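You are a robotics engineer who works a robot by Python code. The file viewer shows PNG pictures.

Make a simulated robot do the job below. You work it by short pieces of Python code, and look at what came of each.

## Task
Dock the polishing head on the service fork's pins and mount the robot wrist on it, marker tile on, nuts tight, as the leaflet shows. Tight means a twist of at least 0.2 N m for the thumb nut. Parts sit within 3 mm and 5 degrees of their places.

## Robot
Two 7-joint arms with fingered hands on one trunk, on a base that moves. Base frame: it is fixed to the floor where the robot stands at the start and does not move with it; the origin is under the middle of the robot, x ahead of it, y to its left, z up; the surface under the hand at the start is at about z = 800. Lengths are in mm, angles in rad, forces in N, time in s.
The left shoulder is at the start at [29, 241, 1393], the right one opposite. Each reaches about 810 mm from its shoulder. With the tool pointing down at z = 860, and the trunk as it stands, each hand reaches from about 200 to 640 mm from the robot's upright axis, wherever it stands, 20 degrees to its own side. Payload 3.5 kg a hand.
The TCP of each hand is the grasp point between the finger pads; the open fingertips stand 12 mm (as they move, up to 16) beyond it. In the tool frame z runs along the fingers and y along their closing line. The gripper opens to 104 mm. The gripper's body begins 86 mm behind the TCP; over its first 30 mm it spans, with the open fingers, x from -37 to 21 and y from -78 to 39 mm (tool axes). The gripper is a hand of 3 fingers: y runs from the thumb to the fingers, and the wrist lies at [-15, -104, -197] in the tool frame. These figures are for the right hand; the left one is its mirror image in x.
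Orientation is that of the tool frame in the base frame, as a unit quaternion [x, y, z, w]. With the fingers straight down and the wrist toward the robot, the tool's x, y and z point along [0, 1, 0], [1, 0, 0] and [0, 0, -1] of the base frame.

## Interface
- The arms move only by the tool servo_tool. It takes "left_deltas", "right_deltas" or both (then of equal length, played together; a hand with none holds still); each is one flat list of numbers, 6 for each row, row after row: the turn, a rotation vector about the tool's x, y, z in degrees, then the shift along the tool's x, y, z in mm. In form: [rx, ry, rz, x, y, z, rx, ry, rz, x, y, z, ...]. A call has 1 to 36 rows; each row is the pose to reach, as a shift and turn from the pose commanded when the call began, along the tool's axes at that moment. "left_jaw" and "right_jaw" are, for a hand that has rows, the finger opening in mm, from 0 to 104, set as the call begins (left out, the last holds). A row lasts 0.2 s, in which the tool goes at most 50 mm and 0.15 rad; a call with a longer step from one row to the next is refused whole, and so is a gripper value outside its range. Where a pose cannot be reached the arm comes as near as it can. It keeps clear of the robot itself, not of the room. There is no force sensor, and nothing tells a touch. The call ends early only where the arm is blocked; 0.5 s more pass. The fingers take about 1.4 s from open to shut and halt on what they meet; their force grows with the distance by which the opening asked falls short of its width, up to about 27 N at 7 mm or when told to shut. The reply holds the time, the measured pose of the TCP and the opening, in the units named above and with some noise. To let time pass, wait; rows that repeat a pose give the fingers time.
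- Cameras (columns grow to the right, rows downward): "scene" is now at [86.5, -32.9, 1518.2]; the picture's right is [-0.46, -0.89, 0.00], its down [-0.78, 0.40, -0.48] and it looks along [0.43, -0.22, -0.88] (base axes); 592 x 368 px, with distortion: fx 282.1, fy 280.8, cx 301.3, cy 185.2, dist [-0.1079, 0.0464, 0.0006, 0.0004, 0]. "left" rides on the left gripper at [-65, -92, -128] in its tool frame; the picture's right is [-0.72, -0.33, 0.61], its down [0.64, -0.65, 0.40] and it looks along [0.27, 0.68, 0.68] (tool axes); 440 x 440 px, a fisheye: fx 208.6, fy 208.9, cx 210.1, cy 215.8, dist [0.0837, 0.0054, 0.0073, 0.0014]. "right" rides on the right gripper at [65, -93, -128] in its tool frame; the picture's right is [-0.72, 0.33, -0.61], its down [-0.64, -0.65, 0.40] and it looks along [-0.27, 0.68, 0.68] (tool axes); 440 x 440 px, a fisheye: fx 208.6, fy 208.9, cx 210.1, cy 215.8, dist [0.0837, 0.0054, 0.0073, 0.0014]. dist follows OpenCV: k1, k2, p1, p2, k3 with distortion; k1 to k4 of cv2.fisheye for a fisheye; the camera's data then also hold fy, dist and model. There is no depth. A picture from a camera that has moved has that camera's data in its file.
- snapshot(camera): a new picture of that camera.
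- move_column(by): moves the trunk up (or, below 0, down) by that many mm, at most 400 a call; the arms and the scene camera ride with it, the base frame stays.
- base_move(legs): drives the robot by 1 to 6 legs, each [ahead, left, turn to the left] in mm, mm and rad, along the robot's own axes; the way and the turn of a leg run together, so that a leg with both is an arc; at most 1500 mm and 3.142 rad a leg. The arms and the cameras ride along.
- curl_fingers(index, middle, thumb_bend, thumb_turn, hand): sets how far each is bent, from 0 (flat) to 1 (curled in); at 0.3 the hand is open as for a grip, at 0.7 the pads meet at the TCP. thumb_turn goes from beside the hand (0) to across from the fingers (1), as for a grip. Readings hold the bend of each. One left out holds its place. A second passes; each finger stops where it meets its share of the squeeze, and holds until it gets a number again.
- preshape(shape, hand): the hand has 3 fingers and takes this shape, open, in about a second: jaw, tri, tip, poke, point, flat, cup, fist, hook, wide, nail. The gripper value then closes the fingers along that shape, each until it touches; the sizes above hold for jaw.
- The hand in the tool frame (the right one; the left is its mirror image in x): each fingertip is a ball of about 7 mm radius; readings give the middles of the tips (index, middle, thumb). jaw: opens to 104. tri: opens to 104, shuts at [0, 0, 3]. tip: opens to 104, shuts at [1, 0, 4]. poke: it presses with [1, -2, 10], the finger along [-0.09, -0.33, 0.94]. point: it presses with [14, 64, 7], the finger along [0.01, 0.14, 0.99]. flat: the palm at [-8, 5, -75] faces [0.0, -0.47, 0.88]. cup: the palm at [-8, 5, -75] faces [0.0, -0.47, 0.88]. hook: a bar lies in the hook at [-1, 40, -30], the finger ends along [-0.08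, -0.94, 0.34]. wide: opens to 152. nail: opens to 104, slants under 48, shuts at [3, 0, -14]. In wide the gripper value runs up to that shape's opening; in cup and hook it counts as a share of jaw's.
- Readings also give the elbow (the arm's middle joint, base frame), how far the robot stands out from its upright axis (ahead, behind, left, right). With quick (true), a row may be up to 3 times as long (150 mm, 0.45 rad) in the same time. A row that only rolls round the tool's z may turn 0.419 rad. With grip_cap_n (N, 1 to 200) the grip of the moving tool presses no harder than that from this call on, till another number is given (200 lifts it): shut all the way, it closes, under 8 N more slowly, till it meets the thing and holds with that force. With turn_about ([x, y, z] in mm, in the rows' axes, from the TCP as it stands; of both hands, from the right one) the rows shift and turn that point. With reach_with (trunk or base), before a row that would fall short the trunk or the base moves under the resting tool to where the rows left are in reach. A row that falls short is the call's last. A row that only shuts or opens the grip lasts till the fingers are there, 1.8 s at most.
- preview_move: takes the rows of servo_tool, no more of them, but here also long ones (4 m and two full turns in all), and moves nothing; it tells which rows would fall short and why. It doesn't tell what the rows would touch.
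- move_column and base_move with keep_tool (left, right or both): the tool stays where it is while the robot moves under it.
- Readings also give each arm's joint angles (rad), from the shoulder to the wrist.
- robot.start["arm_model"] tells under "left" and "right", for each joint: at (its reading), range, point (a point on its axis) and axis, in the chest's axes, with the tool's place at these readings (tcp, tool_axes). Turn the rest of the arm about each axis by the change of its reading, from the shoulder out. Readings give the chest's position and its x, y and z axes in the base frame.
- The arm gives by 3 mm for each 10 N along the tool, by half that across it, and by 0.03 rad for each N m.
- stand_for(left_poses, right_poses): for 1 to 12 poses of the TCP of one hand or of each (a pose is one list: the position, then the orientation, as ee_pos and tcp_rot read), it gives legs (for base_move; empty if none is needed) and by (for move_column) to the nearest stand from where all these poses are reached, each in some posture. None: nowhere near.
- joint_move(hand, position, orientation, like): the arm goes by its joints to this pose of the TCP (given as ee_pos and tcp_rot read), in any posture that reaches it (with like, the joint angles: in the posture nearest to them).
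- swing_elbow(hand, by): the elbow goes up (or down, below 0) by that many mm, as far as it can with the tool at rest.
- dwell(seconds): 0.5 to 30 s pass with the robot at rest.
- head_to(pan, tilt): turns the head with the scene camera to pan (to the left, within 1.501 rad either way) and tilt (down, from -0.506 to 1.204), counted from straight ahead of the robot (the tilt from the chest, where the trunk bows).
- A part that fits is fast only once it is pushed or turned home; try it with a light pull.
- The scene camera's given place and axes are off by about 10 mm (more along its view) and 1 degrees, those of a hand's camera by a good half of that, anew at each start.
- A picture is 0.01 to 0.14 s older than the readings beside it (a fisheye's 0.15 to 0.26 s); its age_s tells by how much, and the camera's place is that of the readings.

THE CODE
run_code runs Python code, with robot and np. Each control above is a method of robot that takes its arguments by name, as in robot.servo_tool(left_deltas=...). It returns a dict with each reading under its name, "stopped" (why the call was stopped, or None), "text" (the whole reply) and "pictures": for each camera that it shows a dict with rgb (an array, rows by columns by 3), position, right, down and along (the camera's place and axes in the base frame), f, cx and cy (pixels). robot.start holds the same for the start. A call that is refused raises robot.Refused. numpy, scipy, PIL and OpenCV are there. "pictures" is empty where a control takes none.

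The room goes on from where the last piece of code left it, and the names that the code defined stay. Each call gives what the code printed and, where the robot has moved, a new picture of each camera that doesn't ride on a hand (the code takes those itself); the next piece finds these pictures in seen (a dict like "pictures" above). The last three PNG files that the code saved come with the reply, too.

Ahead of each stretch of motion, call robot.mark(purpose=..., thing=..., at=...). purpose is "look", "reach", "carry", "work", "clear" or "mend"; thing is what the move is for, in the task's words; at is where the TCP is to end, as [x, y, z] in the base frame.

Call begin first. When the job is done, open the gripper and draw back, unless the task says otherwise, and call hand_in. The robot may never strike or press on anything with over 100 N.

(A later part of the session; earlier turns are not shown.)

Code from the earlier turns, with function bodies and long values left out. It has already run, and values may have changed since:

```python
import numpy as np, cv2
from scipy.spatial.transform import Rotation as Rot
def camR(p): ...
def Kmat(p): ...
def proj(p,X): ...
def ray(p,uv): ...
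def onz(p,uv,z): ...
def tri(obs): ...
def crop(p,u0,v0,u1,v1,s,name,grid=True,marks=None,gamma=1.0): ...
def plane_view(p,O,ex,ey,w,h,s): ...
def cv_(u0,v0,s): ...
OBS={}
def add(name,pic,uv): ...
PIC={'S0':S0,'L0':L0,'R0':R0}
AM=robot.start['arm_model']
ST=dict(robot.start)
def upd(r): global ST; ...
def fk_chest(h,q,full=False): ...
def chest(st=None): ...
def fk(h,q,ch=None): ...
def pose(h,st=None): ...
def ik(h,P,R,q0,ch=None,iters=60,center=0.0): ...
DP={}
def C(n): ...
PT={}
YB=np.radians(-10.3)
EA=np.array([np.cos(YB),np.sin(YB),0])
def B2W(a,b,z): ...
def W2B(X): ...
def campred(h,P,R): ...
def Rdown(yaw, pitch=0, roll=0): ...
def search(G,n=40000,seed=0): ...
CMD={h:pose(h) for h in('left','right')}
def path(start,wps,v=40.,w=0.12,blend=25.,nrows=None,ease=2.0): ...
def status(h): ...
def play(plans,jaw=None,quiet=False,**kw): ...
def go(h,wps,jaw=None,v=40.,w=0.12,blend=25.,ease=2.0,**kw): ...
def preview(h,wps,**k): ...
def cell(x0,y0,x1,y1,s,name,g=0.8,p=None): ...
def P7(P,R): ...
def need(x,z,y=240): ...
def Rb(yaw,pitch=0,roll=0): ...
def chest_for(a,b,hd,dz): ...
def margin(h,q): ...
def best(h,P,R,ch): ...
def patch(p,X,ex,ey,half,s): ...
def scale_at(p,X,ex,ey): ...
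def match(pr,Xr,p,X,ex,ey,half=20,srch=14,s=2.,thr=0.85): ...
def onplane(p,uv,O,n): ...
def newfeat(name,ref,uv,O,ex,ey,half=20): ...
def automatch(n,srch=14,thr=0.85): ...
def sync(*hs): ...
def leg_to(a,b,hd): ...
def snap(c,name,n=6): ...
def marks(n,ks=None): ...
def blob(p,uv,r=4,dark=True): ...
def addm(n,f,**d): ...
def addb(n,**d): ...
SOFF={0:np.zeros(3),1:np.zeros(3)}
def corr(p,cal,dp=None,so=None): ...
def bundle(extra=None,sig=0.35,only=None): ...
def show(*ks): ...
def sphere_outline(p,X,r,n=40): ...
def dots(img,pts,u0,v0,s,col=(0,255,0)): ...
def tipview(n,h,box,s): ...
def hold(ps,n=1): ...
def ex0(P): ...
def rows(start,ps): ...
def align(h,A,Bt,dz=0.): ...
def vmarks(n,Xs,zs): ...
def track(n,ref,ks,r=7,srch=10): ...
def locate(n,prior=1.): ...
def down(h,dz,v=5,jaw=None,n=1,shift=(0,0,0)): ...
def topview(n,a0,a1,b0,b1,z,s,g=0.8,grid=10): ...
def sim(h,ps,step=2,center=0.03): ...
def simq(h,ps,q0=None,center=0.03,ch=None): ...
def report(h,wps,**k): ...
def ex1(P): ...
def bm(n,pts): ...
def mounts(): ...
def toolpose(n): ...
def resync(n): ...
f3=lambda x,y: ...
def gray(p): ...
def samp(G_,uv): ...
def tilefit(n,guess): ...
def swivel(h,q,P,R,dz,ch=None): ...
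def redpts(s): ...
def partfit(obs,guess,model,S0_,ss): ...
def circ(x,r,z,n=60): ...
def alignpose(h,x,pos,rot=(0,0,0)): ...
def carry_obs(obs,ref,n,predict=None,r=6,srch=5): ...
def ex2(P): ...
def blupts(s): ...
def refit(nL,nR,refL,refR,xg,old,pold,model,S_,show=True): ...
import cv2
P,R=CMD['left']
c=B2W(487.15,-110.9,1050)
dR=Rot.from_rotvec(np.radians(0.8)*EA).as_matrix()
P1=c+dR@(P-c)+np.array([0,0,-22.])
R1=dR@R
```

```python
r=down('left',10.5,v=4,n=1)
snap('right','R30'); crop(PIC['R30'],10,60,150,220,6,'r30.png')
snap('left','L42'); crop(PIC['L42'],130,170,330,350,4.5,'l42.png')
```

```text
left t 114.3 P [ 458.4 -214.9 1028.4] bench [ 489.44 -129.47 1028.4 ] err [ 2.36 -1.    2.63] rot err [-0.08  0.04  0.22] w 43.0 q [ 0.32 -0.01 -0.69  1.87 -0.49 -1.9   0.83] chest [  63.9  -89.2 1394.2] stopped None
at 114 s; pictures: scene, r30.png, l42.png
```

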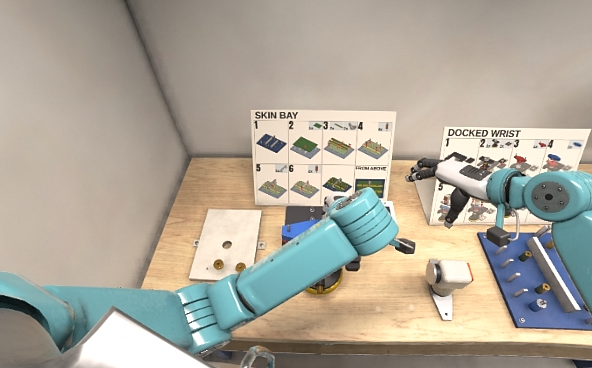

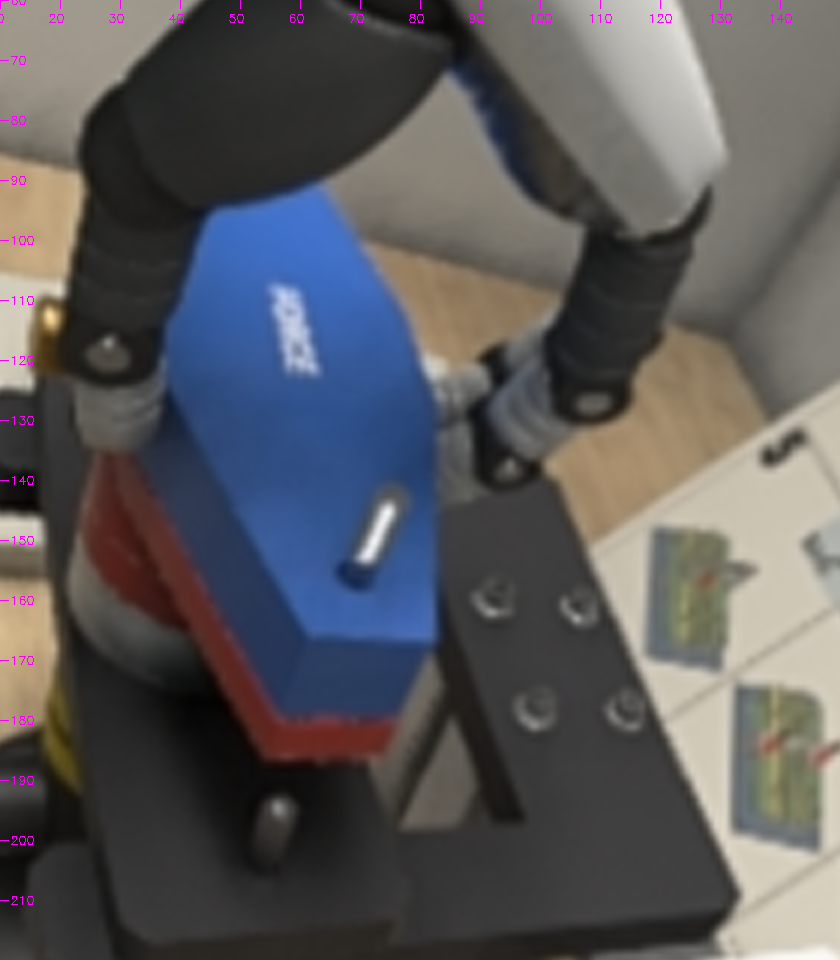

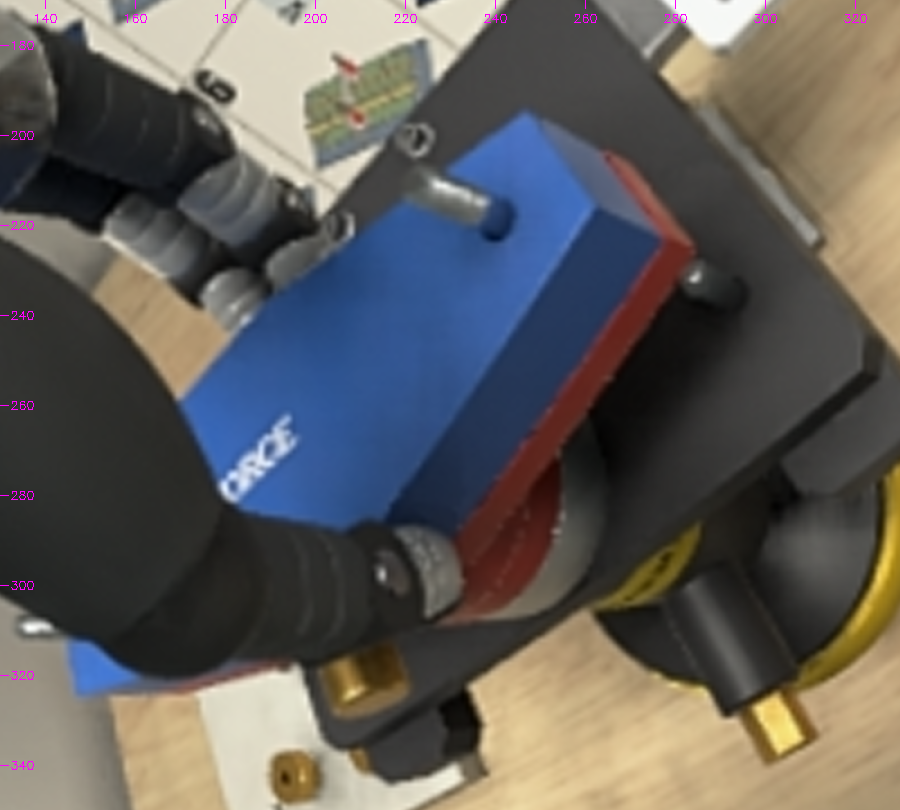

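```python
print({k:np.round(W2B(v),1) for k,v in PT.items()} if False else list(PT.keys()))
print(list(PIC.keys()))
crop(PIC['R30'],0,0,440,440,2,'r30f.png')
```

```text
['polL', 'polR', 'polC', 'bluL', 'bluR', 'redLt', 'redLb', 'redRt', 'redRb', 'nut1', 'nut2', 'tileL', 'tileR', 'tag1', 'tag2', 'tag3', 'tag4', 'sc1', 'sc2', 'sc3', 'sc4', 'pinLt', 'pinLb', 'pinRt', 'pinRb', 'inL', 'inR', 'trayscrewR', 'trayc1', 'trayc2', 'knot', 'leafBL', 'n5', 'blue4', 'tileabove', 'wrH1', 'spot1', 'spot2', 'sk0', 'sk1', 'sk2', 'sk3', 'sk4', 'sk5', 'sk6', 'sk7', 'sk8', 'sk9', 'sk10', 'sk11', 'sk12', 'sk13', 'sk14', 'sk15', 'sk16', 'sk17', 'sk18', 'dk0', 'dk1', 'dk2', 'dk3', 'dk4', 'dk5', 'dk6', 'dk7', 'dk8', 'dk9', 'dk10', 'dk11', 'dk12', 'dk13', 'dk14', 'dk15', 'dk16', 'dk17', 'dk18', 'dk19', 'dk20', 'tb0', 'tb1', 'tb2', 'tb3', 'tpLt', 'tpLb', 'tpRt', 'brFL', 'brFR', 'wrH2', 'spot0', 'polL0', 'polR0', 'polC0', 'hL1', 'hR1', 'hL2', 'hR2', 'tpRb', 'hpLt', 'hpRt', 'hubC', 'tg1', 'tg2', 'tg3', 'tg4', 'sLt', 'sRt', 'sLb', 'sRb', 'rFRt', 'rBRt']
['S0', 'L0', 'R0', 'R1', 'R2', 'S1', 'L1', 'R3', 'L2', 'S2', 'L3', 'R4', 'S3', 'L4', 'R5', 'S4', 'L4b', 'L5', 'L6', 'L7', 'L8', 'R6', 'L9', 'R7', 'S5', 'L10', 'R8', 'S6', 'L11', 'R9', 'S7', 'L12', 'R10', 'S8', 'L13', 'R11', 'L14', 'R12', 'L15', 'S9', 'R13', 'L16', 'S10', 'L17', 'R14', 'L18', 'R15', 'L19', 'L20', 'R16', 'S11', 'L21', 'R17', 'L22', 'L23', 'L24', 'R18', 'L25', 'L26', 'L27', 'L28', 'L29', 'L30', 'R19', 'S12', 'L31', 'R20', 'L32', 'R21', 'R22', 'L33', 'R23', 'L34', 'R24', 'S13', 'L35', 'L36', 'L37', 'R25', 'L38', 'L39', 'R26', 'L40', 'R27', 'R28', 'S14', 'R29', 'L41', 'R30', 'L42']
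at 114 s; pictures: r30f.png
```

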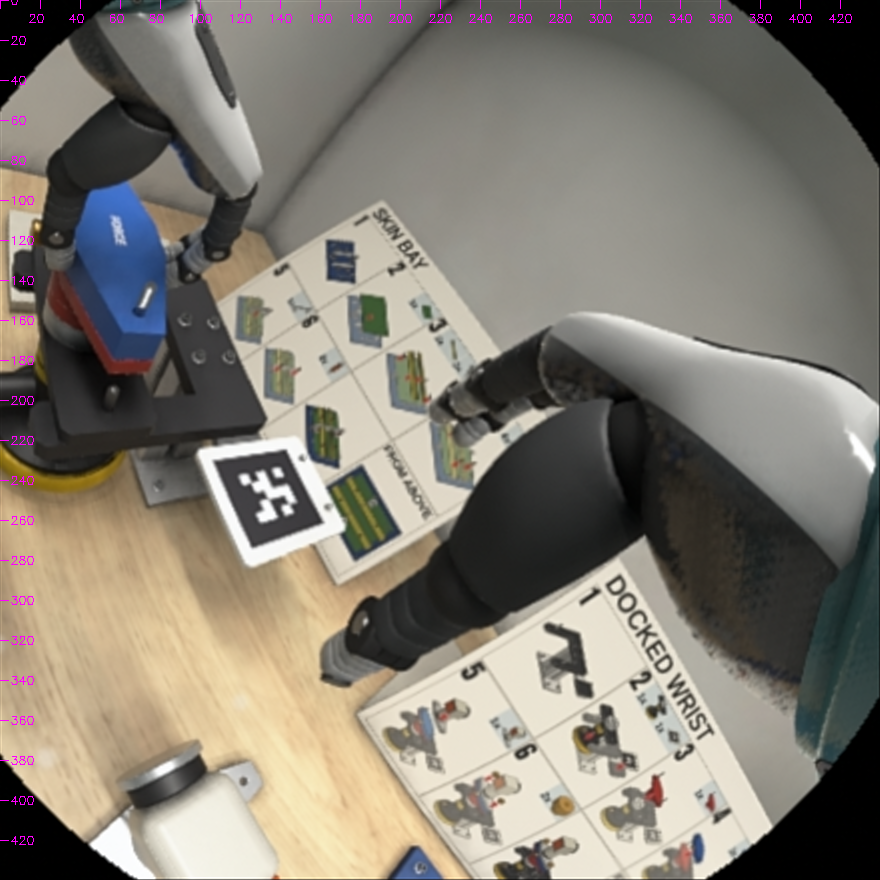

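```python
from PIL import Image
print(W2B(PT['wrH1']),W2B(PT['wrH2']), OBS['wrH1'], OBS['wrH2'])
cen=B2W(457,-430,870)
L=[]
for n,p in PIC.items():
    try: c=C(n)
    except Exception as e: continue
    uv=proj(c,cen); d=np.linalg.norm(cen-c['position'])
    if (cen-c['position'])@c['along']>0 and 20<uv[0]<p['rgb'].shape[1]-20 and 20<uv[1]<p['rgb'].shape[0]-20:
        L.append((n,d,uv)); print(n,round(d),uv.round(),W2B(c['position']).round(), n in DP)
```

```text
[ 388.98 -429.01  809.42] [ 524.66 -434.85  809.37] [('S0', (407.4, 176.4)), ('R0', (152.7, 428.3)), ('R1', (46.72727272727273, 368.8181818181818)), ('R4', (np.float64(108.61380922944608), np.float64(322.2901873303411))), ('L2', (np.float64(432.6711139688153), np.float64(175.47661147725447)))] [('R1', (91.36363636363636, 304.0)), ('R0', (187.33333333333334, 375.5833333333333)), ('L2', (373.8571428571429, 157.0)), ('L20', (np.float64(427.5377180154796), np.float64(220.723793558512))), ('L21', (np.float64(417.3841804428634), np.float64(238.21720196658202))), ('L22', (np.float64(418.92409240731473), np.float64(235.47230535718208))), ('L26', (np.float64(418.5012355791375), np.float64(241.66242462792172)))]
S0 842 [404. 146.] [  93.  -23. 1511.] True
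R0 495 [185. 409.] [ 447. -137. 1269.] True
R1 376 [ 79. 341.] [ 457. -298. 1222.] True
S1 842 [404. 146.] [  93.  -23. 1511.] True
L2 517 [404. 149.] [ 396. -108. 1270.] True
S2 773 [283. 158.] [ 136. -141. 1511.] True
R4 295 [170. 319.] [ 321. -419. 1131.] True
S3 702 [466. 267.] [ 201.  -91. 1429.] True
R5 295 [170. 320.] [ 322. -418. 1131.] False
S4 702 [466. 267.] [ 202.  -90. 1429.] False
R6 294 [171. 320.] [ 322. -417. 1131.] False
L9 513 [145. 266.] [ 439.    2. 1146.] True
R7 386 [143. 319.] [ 322. -418. 1231.] True
S5 793 [448. 278.] [ 185.  -83. 1529.] True
L10 512 [152. 237.] [ 498.    4. 1139.] False
R8 385 [143. 320.] [ 322. -418. 1231.] False
S6 793 [449. 278.] [ 185.  -83. 1529.] False
L11 512 [152. 237.] [ 497.    5. 1138.] True
R9 386 [143. 320.] [ 322. -418. 1231.] True
S7 793 [449. 278.] [ 185.  -83. 1529.] True
L12 511 [150. 241.] [ 502.    3. 1137.] True
R10 386 [143. 320.] [ 322. -418. 1232.] True
S8 793 [449. 278.] [ 185.  -83. 1529.] True
L13 504 [145. 239.] [ 502.    3. 1124.] False
R11 385 [143. 320.] [ 322. -418. 1231.] False
L14 495 [140. 236.] [ 502.    3. 1106.] False
R12 386 [143. 320.] [ 322. -418. 1231.] False
S9 793 [448. 278.] [ 184.  -83. 1529.] True
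R13 392 [134. 271.] [ 338. -517. 1233.] False
S10 793 [448. 278.] [ 184.  -83. 1529.] False
R14 392 [134. 271.] [ 338. -517. 1233.] False
R15 392 [134. 271.] [ 338. -517. 1233.] False
R16 392 [135. 271.] [ 338. -517. 1233.] True
S11 793 [449. 278.] [ 184.  -83. 1529.] False
R17 392 [135. 271.] [ 338. -517. 1233.] True
R18 392 [134. 271.] [ 338. -517. 1233.] False
R19 249 [121. 420.] [ 398. -350. 1098.] True
S12 793 [448. 278.] [ 184.  -83. 1529.] False
R20 249 [122. 420.] [ 398. -349. 1098.] True
R21 249 [122. 419.] [ 398. -350. 1098.] False
R22 249 [122. 419.] [ 398. -350. 1099.] False
R23 249 [122. 420.] [ 398. -349. 1098.] True
S13 793 [448. 278.] [ 184.  -83. 1529.] True
S14 794 [448. 278.] [ 184.  -83. 1530.] False
at 114 s; pictures: none, as the robot has not moved
```

```python
crop(PIC['R4'],90,250,250,410,6,'w1.png')
crop(PIC['R17'],80,215,190,325,8,'w2.png')
crop(PIC['R1'],20,280,150,410,7,'w3.png')
```

```text
at 114 s; pictures: w1.png, w2.png, w3.png
```

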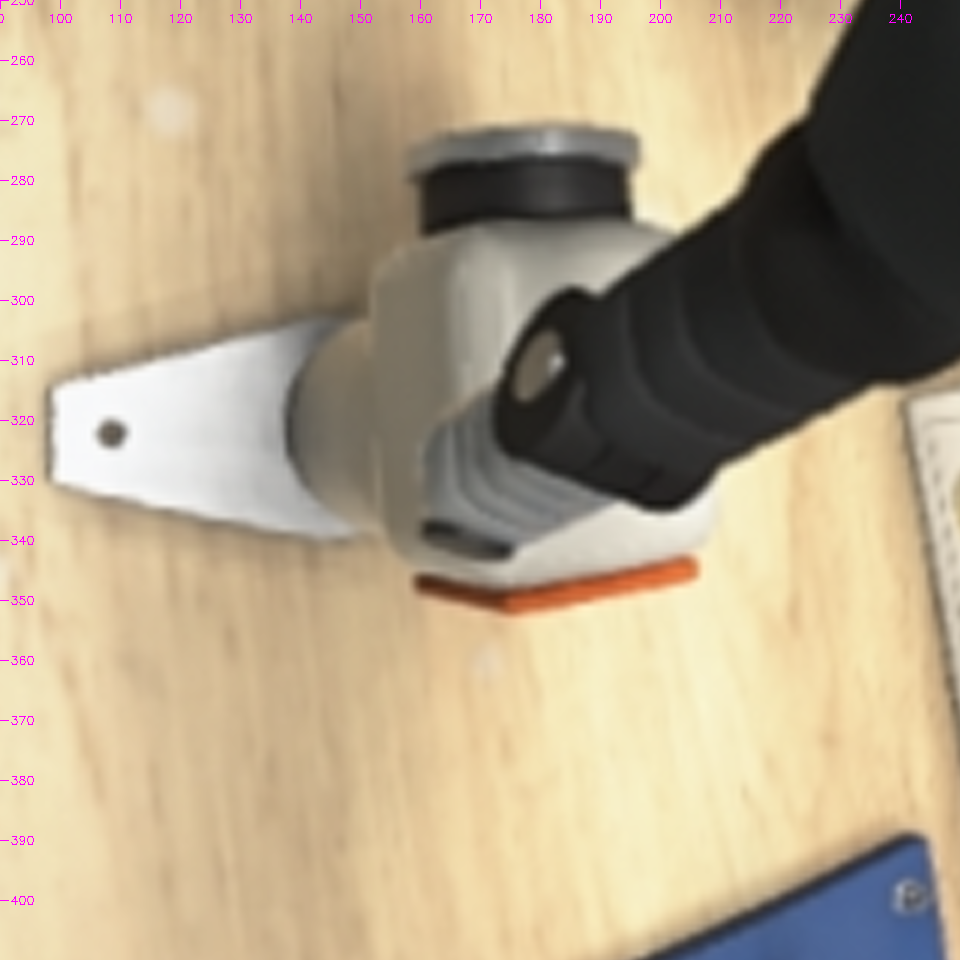

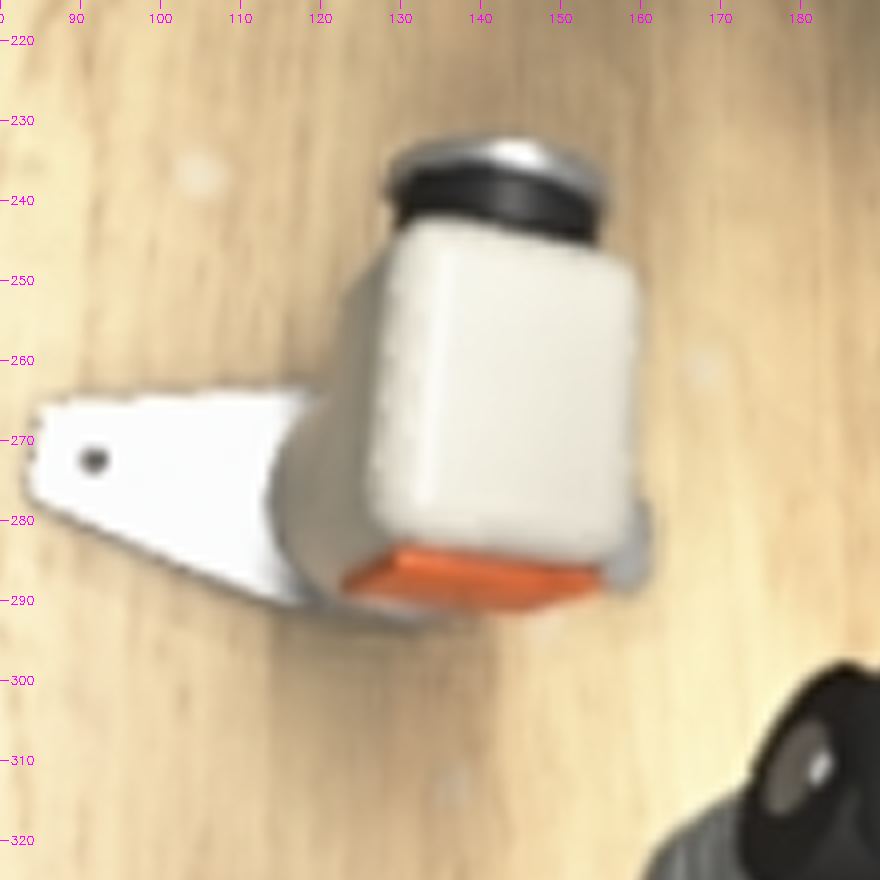

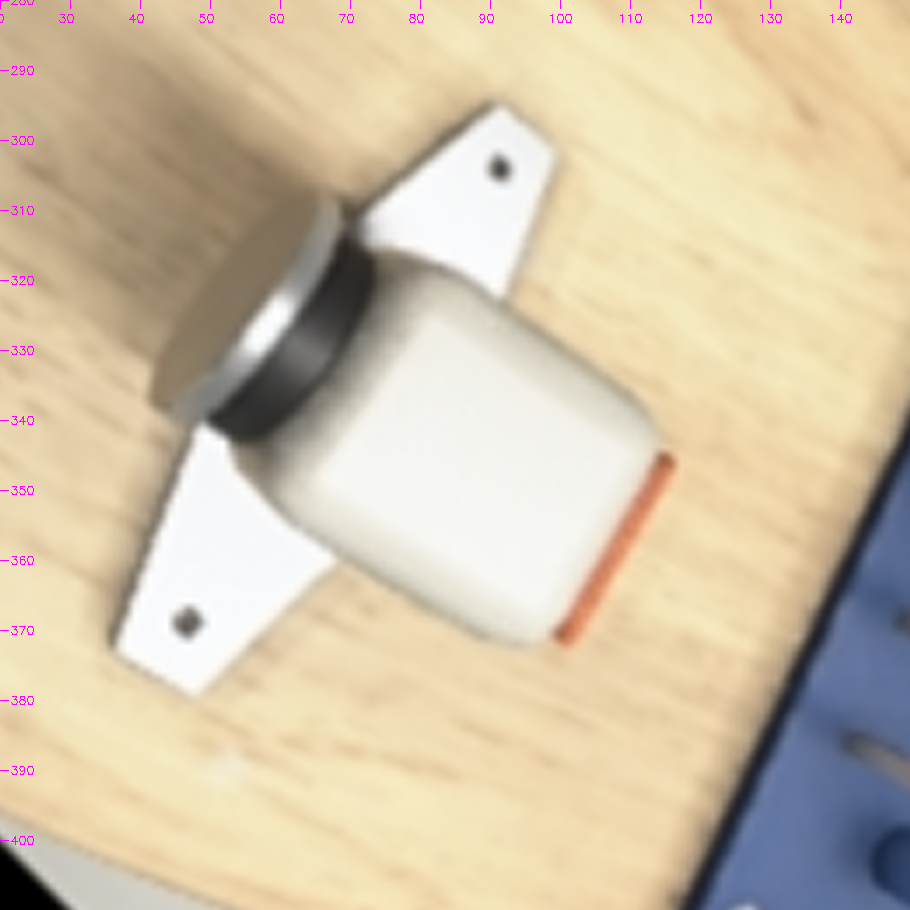

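```python
H1,H2=PT['wrH1'],PT['wrH2']
WC=(H1+H2)/2; ex=(H2-H1)/np.linalg.norm(H2-H1); ez=np.array([0,0,1.]); ey=np.cross(ez,ex); WR=np.c_[ex,ey,ez]
toP=lambda X:WR.T@(X-WC)
for nm,o in {'otf':[('R17',(130,285.3)),('R4',(175,352)),('R1',(101.6,372.4))],
             'otb':[('R17',(155.4,287.7)),('R4',(206.2,346.2)),('R1',(116.6,346.1))],
             'obf':[('R17',(122.9,288.7)),('R4',(159.3,348.3))]}.items():
    X,e=tri([(C(n),uv) for n,uv in o]); print(nm,toP(X),e)
print(W2B(WC),np.degrees(np.arctan2(ex[1],ex[0])-YB),np.linalg.norm(H2-H1))
crop(PIC['L2'],350,100,440,200,9,'w1.png')
crop(PIC['L9'],100,220,190,310,10,'w2.png')
crop(PIC['S14'],405,245,490,330,10,'w3.png')
```

```text
otf [-21.39 -32.98 108.19] [[-0.4, -0.1], [0.5, 0.3], [-0.1, -0.2]]
otb [ 20.7  -32.66 108.15] [[-0.4, 0.4], [0.8, -0.4], [-0.3, 0.1]]
obf [-20.21 -32.82  65.57] [[-0.2, 0.1], [0.2, -0.2]]
[ 456.82 -431.93  809.4 ] -2.4668542032500347 135.808646223252
at 114 s; pictures: w1.png, w2.png, w3.png
```

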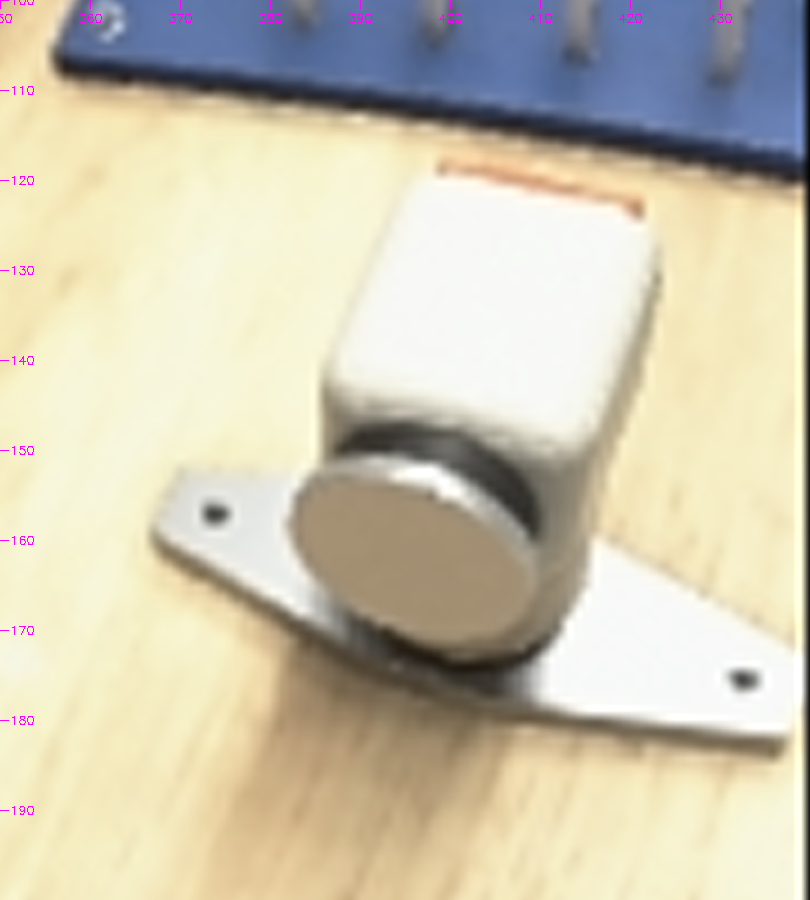

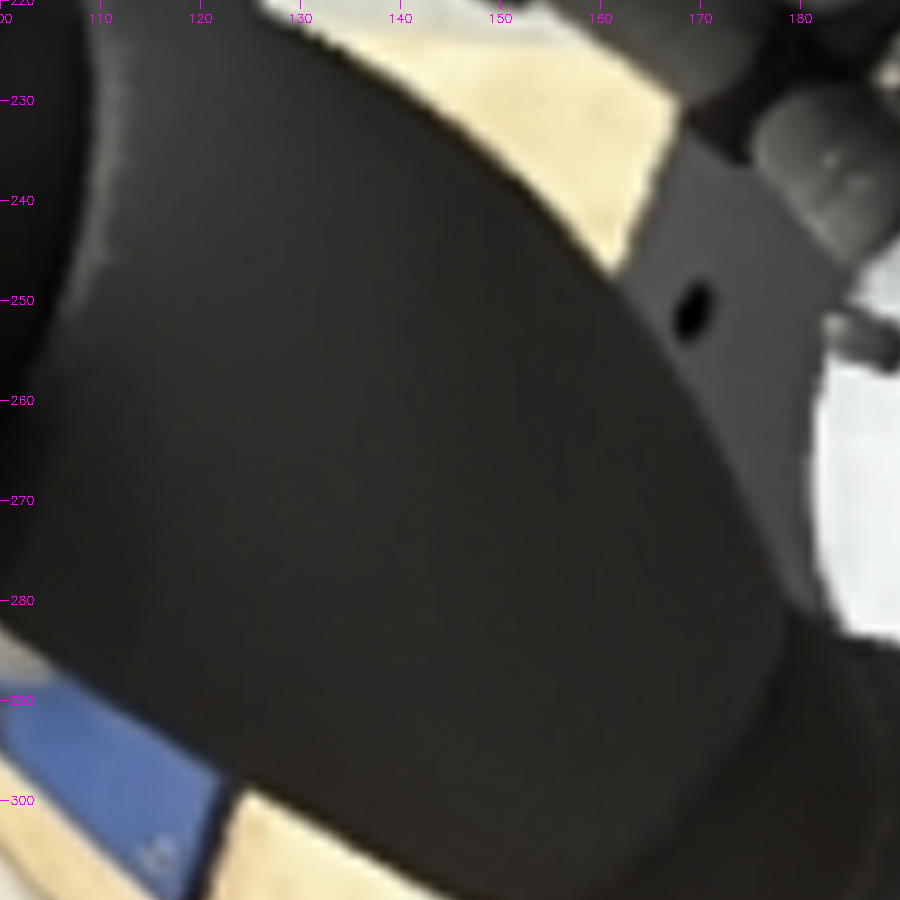

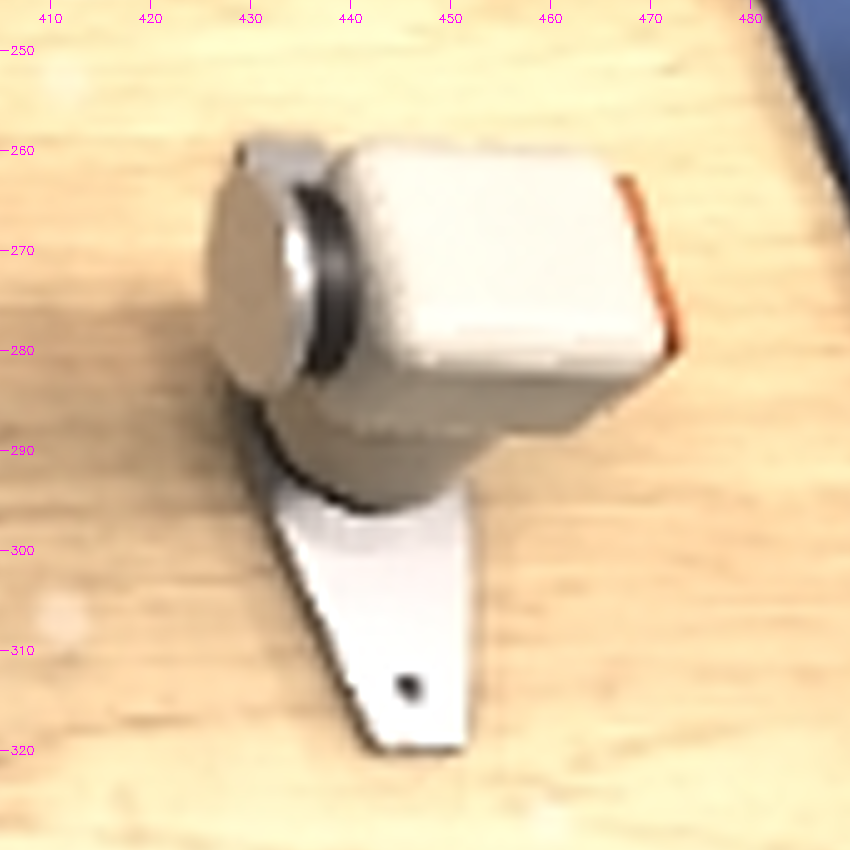

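```python
from scipy.optimize import least_squares
f1=cv_(350,100,9); f2=cv_(20,280,7); f3=cv_(405,245,10)
eo={'L2':[f1(*q) for q in [(290,525),(320,477),(400,482),(480,517),(537,590),(510,645),(450,653),(350,615)]],
    'R1':[f2(*q) for q in [(150,390),(170,400),(230,335),(296,250),(316,208),(300,193),(240,245),(180,320)]],
    'S14':[f3(*q) for q in [(208,270),(240,175),(275,215),(293,310),(265,392),(228,360)]]}
def res(x):
    o=[]
    for n,l in eo.items():
        c=C(n)
        for uv in l:
            d=WR.T@ray(c,uv); p=toP(c['position']); X=p+d*(x[1]-p[1])/d[1]
            o.append((np.hypot(X[0]-x[0],X[2]-x[2])-x[3])*abs(d[1]))
    return np.array(o)
so=least_squares(res,[0,50,87,25]); print(so.x,np.round(so.fun,1))
def wire(n,segs,box,s,file,Pc=None,Rc=None,gamma=1.):
    Pc=WC if Pc is None else Pc; Rc=WR if Rc is None else Rc
    im=crop(PIC[n],*box,s,None,gamma=gamma); c=C(n)
    for sg in segs:
        uv=(proj(c,Pc+np.array(sg)@Rc.T)-box[:2])*s
        cv2.polylines(im,[np.round(uv*8).astype(np.int32)],False,(0,255,0),1,cv2.LINE_AA,3)
    if file: Image.fromarray(im).save(file)
    return im
t=np.linspace(0,2*np.pi,40)
def rr(w,h,r,n=6):
    o=[]
    for k,(sx,sy) in enumerate([(1,1),(-1,1),(-1,-1),(1,-1)]):
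        for a in np.linspace(k*np.pi/2,(k+1)*np.pi/2,n): o.append((sx*(w/2-r)+r*np.cos(a),sy*(h/2-r)+r*np.sin(a)))
    return np.array(o+o[:1])
def wsegs(yd=so.x[1],rd=so.x[3],bw=54,bl=62,zc=87,bh=56):
    S=[np.c_[rd*np.cos(t),yd+0*t,zc+rd*np.sin(t)]]
    q=rr(42,42,0.1); S.append(np.c_[q[:,0],-33+0*q[:,0],zc+q[:,1]])
    q=rr(bw,bl,7)
    for z in (zc+bh/2-6,zc-bh/2+6): S.append(np.c_[q,z+0*q[:,0]])
    S.append(np.array([(-81,-11,0),(-81,11,0),(-14,27,0),(14,27,0),(81,11,0),(81,-11,0),(14,-27,0),(-14,-27,0),(-81,-11,0)]))
    for sx in(-68,68): S.append(np.c_[sx+3.5*np.cos(t),3.5*np.sin(t),0*t])
    S.append(np.c_[27*np.cos(t),27*np.sin(t),12+0*t])
    return S
wire('R17',wsegs(),(80,215,190,325),8,'w1.png');wire('R1',wsegs(),(20,280,150,410),7,'w2.png');wire('L2',wsegs(),(350,100,440,200),9,'w3.png');
```

```text
[-0.46 56.4  82.32 26.39] [-0.1  1.3  0.1 -0.1  0.3  0.9  1.   0.4 -0.4 -0.4 -1.6 -0.5 -0.1 -0.3 -0.8 -0.4 -0.9 -0.1 -0.5  0.3 -0.3 -1.7]
at 114 s; pictures: w1.png, w2.png, w3.png
```

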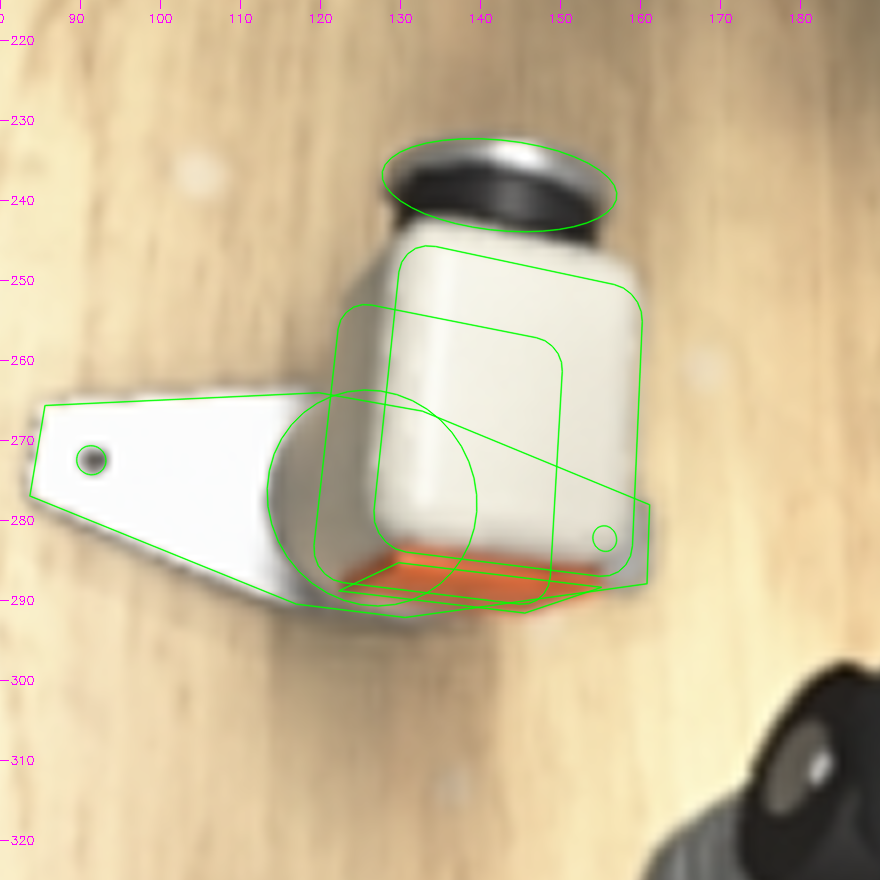

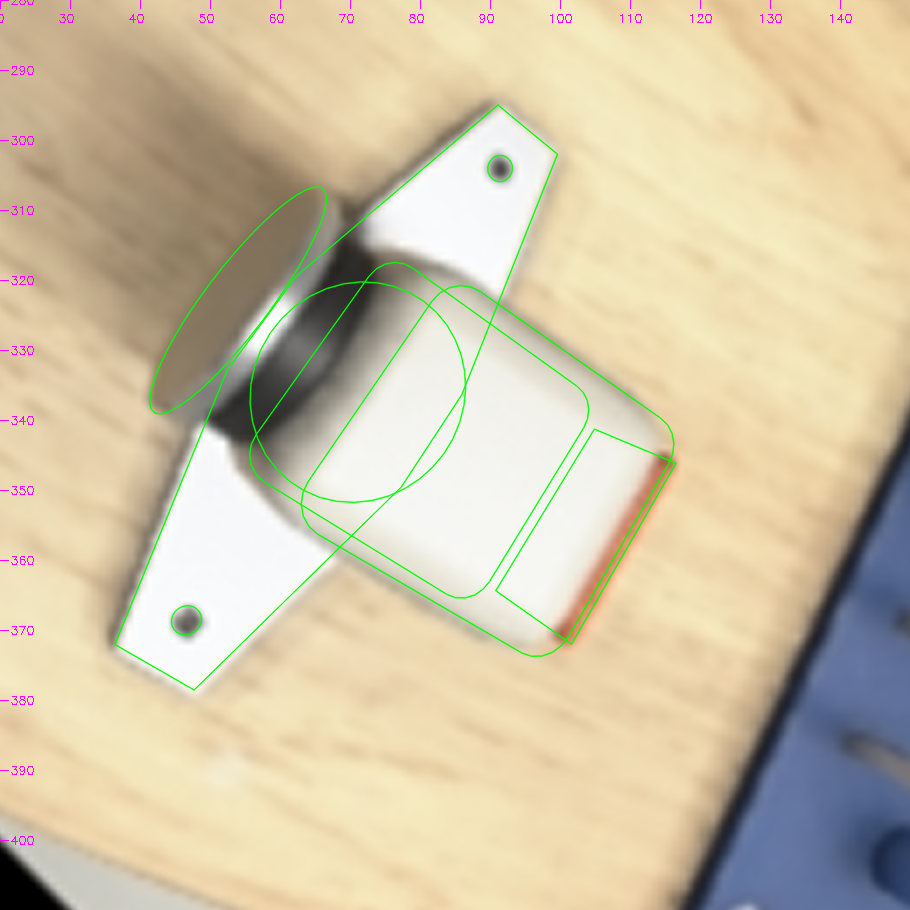

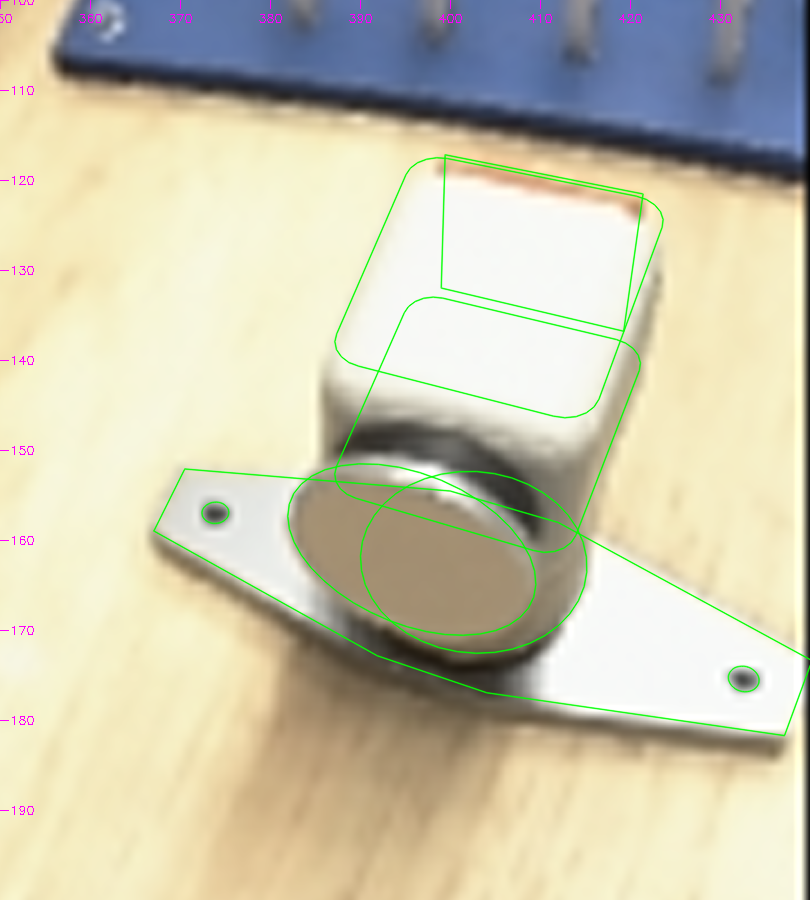

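```python
print(np.array(AM['right']['range']).T, np.array(AM['left']['range']).T)
print(W2B(PT['nut1']),W2B(PT['nut2']))
tasks={
 'Wpick':('right',B2W(457,-420,904),Rb(87.5)),
 'Wplace':('right',B2W(498.6,-110.9,1138),Rb(0)),
 'Wabove':('right',B2W(498.6,-110.9,1175),Rb(0)),
 'n1L':('left',B2W(500,156,829),Rb(0)),
 'n2L':('left',B2W(493,94,829),Rb(0)),
 'n2R':('right',B2W(493,94,829),Rb(30)),
 'LL0':('left',B2W(487,-43,1065),Rb(0)),
 'LR0':('left',B2W(487,-179,1065),Rb(0)),
 'RR0':('right',B2W(487,-179,1065),Rb(0)),
 'R20':('right',B2W(487,-179,1056),Rb(10,14)),
 'R90':('right',B2W(487,-179,1056),Rb(90,14)),
 'R150':('right',B2W(487,-179,1056),Rb(140,14)),
 'L20':('left',B2W(487,-43,1056),Rb(-10,14)),
 'L90':('left',B2W(487,-43,1056),Rb(-90,14)),
 'L150':('left',B2W(487,-43,1056),Rb(-140,14)),
}
print(' '*22,*['%6s'%k for k in tasks])
for st in [(70,-73,-22,0),(70,-73,-22,100),(70,-73,0,0),(70,-73,0,100),(70,-110,0,60),(70,-110,0,140),(40,-110,0,60),(70,-40,0,-60),(70,-73,0,-100),(70,-73,-10,60)]:
    ch=chest_for(*st)
    print('%-22s'%str(st),*['%6.2f'%best(h,P,R,ch)[0] for h,P,R in tasks.values()])
```

```text
[[-1.15 -0.4  -2.57  0.03 -2.86 -2.01 -3.  ]
 [ 2.97  2.57  2.57  2.51  2.86  2.01  3.  ]] [[-1.15 -0.4  -2.57  0.03 -2.86 -2.01 -3.  ]
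 [ 2.97  2.57  2.57  2.51  2.86  2.01  3.  ]]
[499.32 156.08 834.67] [492.32  94.21 834.6 ]
                        Wpick Wplace Wabove    n1L    n2L    n2R    LL0    LR0    RR0    R20    R90   R150    L20    L90   L150
(70, -73, -22, 0)       -0.35   0.38   0.39   0.77   0.71  -2.47   0.20   0.27   0.47   0.48   0.48  -0.86   0.14   0.50   0.43
(70, -73, -22, 100)     -1.08   0.32   0.35   0.68   0.59  -1.96   0.44   0.35   0.41   0.48   0.36  -1.28   0.43   0.76   0.45
(70, -73, 0, 0)          0.65   0.37   0.40   0.68   0.60  -0.62   0.27   0.31   0.29   0.30   0.66   0.25   0.43   0.72   0.28
(70, -73, 0, 100)        0.17   0.37   0.26   0.54   0.46  -1.11   0.44   0.22   0.56   0.57   0.78   0.09   0.52   0.71  -0.42
(70, -110, 0, 60)        0.69   0.29   0.35   0.68   0.59  -1.31   0.48   0.38   0.48   0.50   0.77   0.26   0.51   0.77   0.26
(70, -110, 0, 140)      -0.46   0.38   0.37  -0.36  -0.10  -2.00   0.50   0.29   0.51   0.57   0.74  -0.58   0.56   0.74  -0.57
(40, -110, 0, 60)        0.48   0.35   0.38   0.66   0.57  -1.37   0.49   0.37   0.49   0.58   0.75  -0.45   0.57   0.75  -0.45
(70, -40, 0, -60)        0.56   0.34   0.35   0.68   0.60   0.24   0.34   0.21   0.22   0.11   0.61   0.23   0.36   0.70   0.31
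(70, -73, 0, -100)       0.58   0.39   0.42   0.61   0.60   0.19   0.37   0.31   0.21   0.06   0.62   0.25   0.21   0.65   0.30
(70, -73, -10, 60)       0.12   0.35   0.40   0.69   0.60  -1.65   0.44   0.38   0.49   0.58   0.69  -0.54   0.44   0.84   0.37
at 114 s; pictures: none, as the robot has not moved
```

```python
P,R=CMD['left']; Pm=P+np.array([1.8,-0.8,2.0])
Pend=B2W(488,-122,1072)
robot.mark(purpose='clear',thing='blue force plate',at=list(map(float,Pend)))
ps=[(Pm,R)]*3+path((Pm,R),[(Pm+[0,0,20],R),(Pend,Rb(0,8,4))],v=14,w=0.06,blend=8,ease=1.5)
print(np.degrees(Rot.from_matrix(R@Rb(0,0,0).T).as_rotvec()),np.degrees(Rot.from_matrix(Rb(0,8,4)@Rb(0,0,0).T).as_rotvec()))
print(simq('left',ps)[:,:8].round(2))
```

```text
[10.7  -1.5   0.96] [ 2.5  -8.58  0.28]
[[ 0.3  -0.03 -0.68  1.87 -0.51 -1.88  0.8   0.  ]
 [ 0.29 -0.04 -0.66  1.87 -0.54 -1.87  0.78  0.  ]
 [ 0.27 -0.06 -0.64  1.87 -0.56 -1.85  0.76  0.  ]
 [ 0.27 -0.08 -0.62  1.88 -0.58 -1.85  0.73  0.  ]
 [ 0.27 -0.1  -0.61  1.9  -0.61 -1.87  0.69  0.  ]
 [ 0.25 -0.12 -0.6   1.94 -0.63 -1.86  0.67  0.  ]
 [ 0.22 -0.11 -0.59  1.99 -0.65 -1.83  0.66  0.  ]
 [ 0.19 -0.11 -0.59  2.04 -0.67 -1.79  0.66  0.  ]
 [ 0.16 -0.1  -0.59  2.08 -0.69 -1.76  0.66  0.  ]
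 [ 0.14 -0.1  -0.59  2.09 -0.7  -1.74  0.65  0.  ]]
at 114 s; pictures: none, as the robot has not moved
```

```python
r=play({'left':hold(ps,1)},{'left':84})
snap('right','R31'); crop(PIC['R31'],10,30,170,220,5,'r31.png')
snap('left','L43'); crop(PIC['L43'],110,170,330,390,4,'l43.png')
```

```text
left t 116.6 P [ 460.2 -208.2 1071.9] bench [ 490.01 -122.56 1071.9 ] err [ 1.88 -0.91 -0.1 ] rot err [-0.23  0.47  0.17] w 83.3 q [ 0.27  0.06 -0.71  2.09 -0.54 -1.87  0.83] chest [  64.3  -89.2 1394.1] stopped None
at 117 s; pictures: scene, r31.png, l43.png
```

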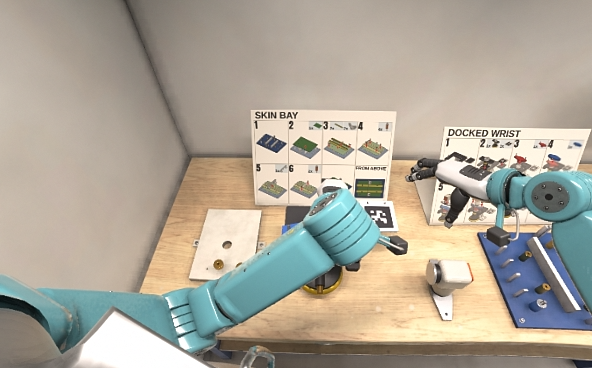

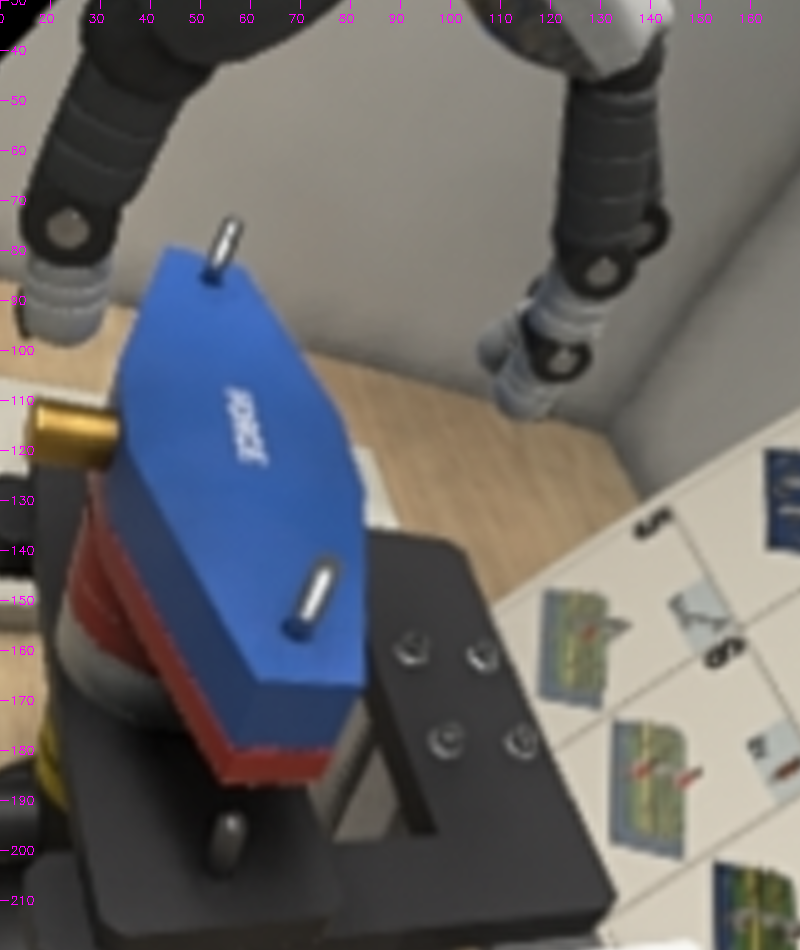

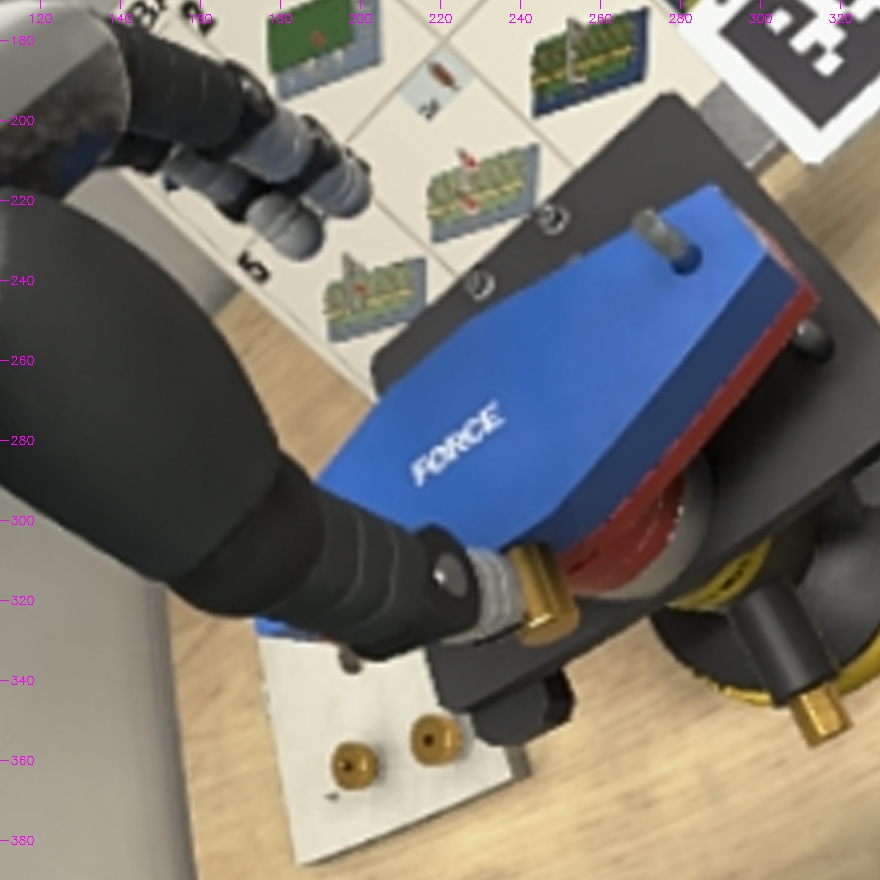

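```python
leg=leg_to(*W2B(np.r_[ST['robot x, y, heading'][:2],0])[:2],0); print(leg)
robot.mark(purpose='reach',thing='robot wrist',at=list(map(float,B2W(457,-420,904))))
r=upd(robot.base_move(legs=[[0,0,leg[2]]],keep_tool='right'))
print(r['stopped'],r['robot x, y, heading'],W2B(np.array(r['left_ee_pos'])),W2B(np.array(r['right_ee_pos'])),r['right_joint angles'],W2B(np.array(r['right_elbow'])),W2B(np.array(r['left_elbow'])),r['chest position'])
SOFF[2]=np.zeros(3); STAND=2; sync()
snap('scene','S15'); snap('left','L44'); snap('right','R32')
crop(PIC['S15'],0,0,592,368,2,'s15.png'); crop(PIC['L44'],0,0,440,440,2,'l44.png')
```

```text
[0.0, 0.0, 0.383231087044584]
None [56.0, -85.9, -0.187] [ 477.51   39.62 1071.5 ] [ 535.37 -324.61 1085.8 ] [0.215, 0.84, -0.271, 1.988, 0.979, -0.916, -0.098] [ 167.37 -533.98 1194.6 ] [ 195.03  166.15 1106.3 ] [65.8, -87.2, 1393.5]
at 120 s; pictures: scene, s15.png, l44.png
```

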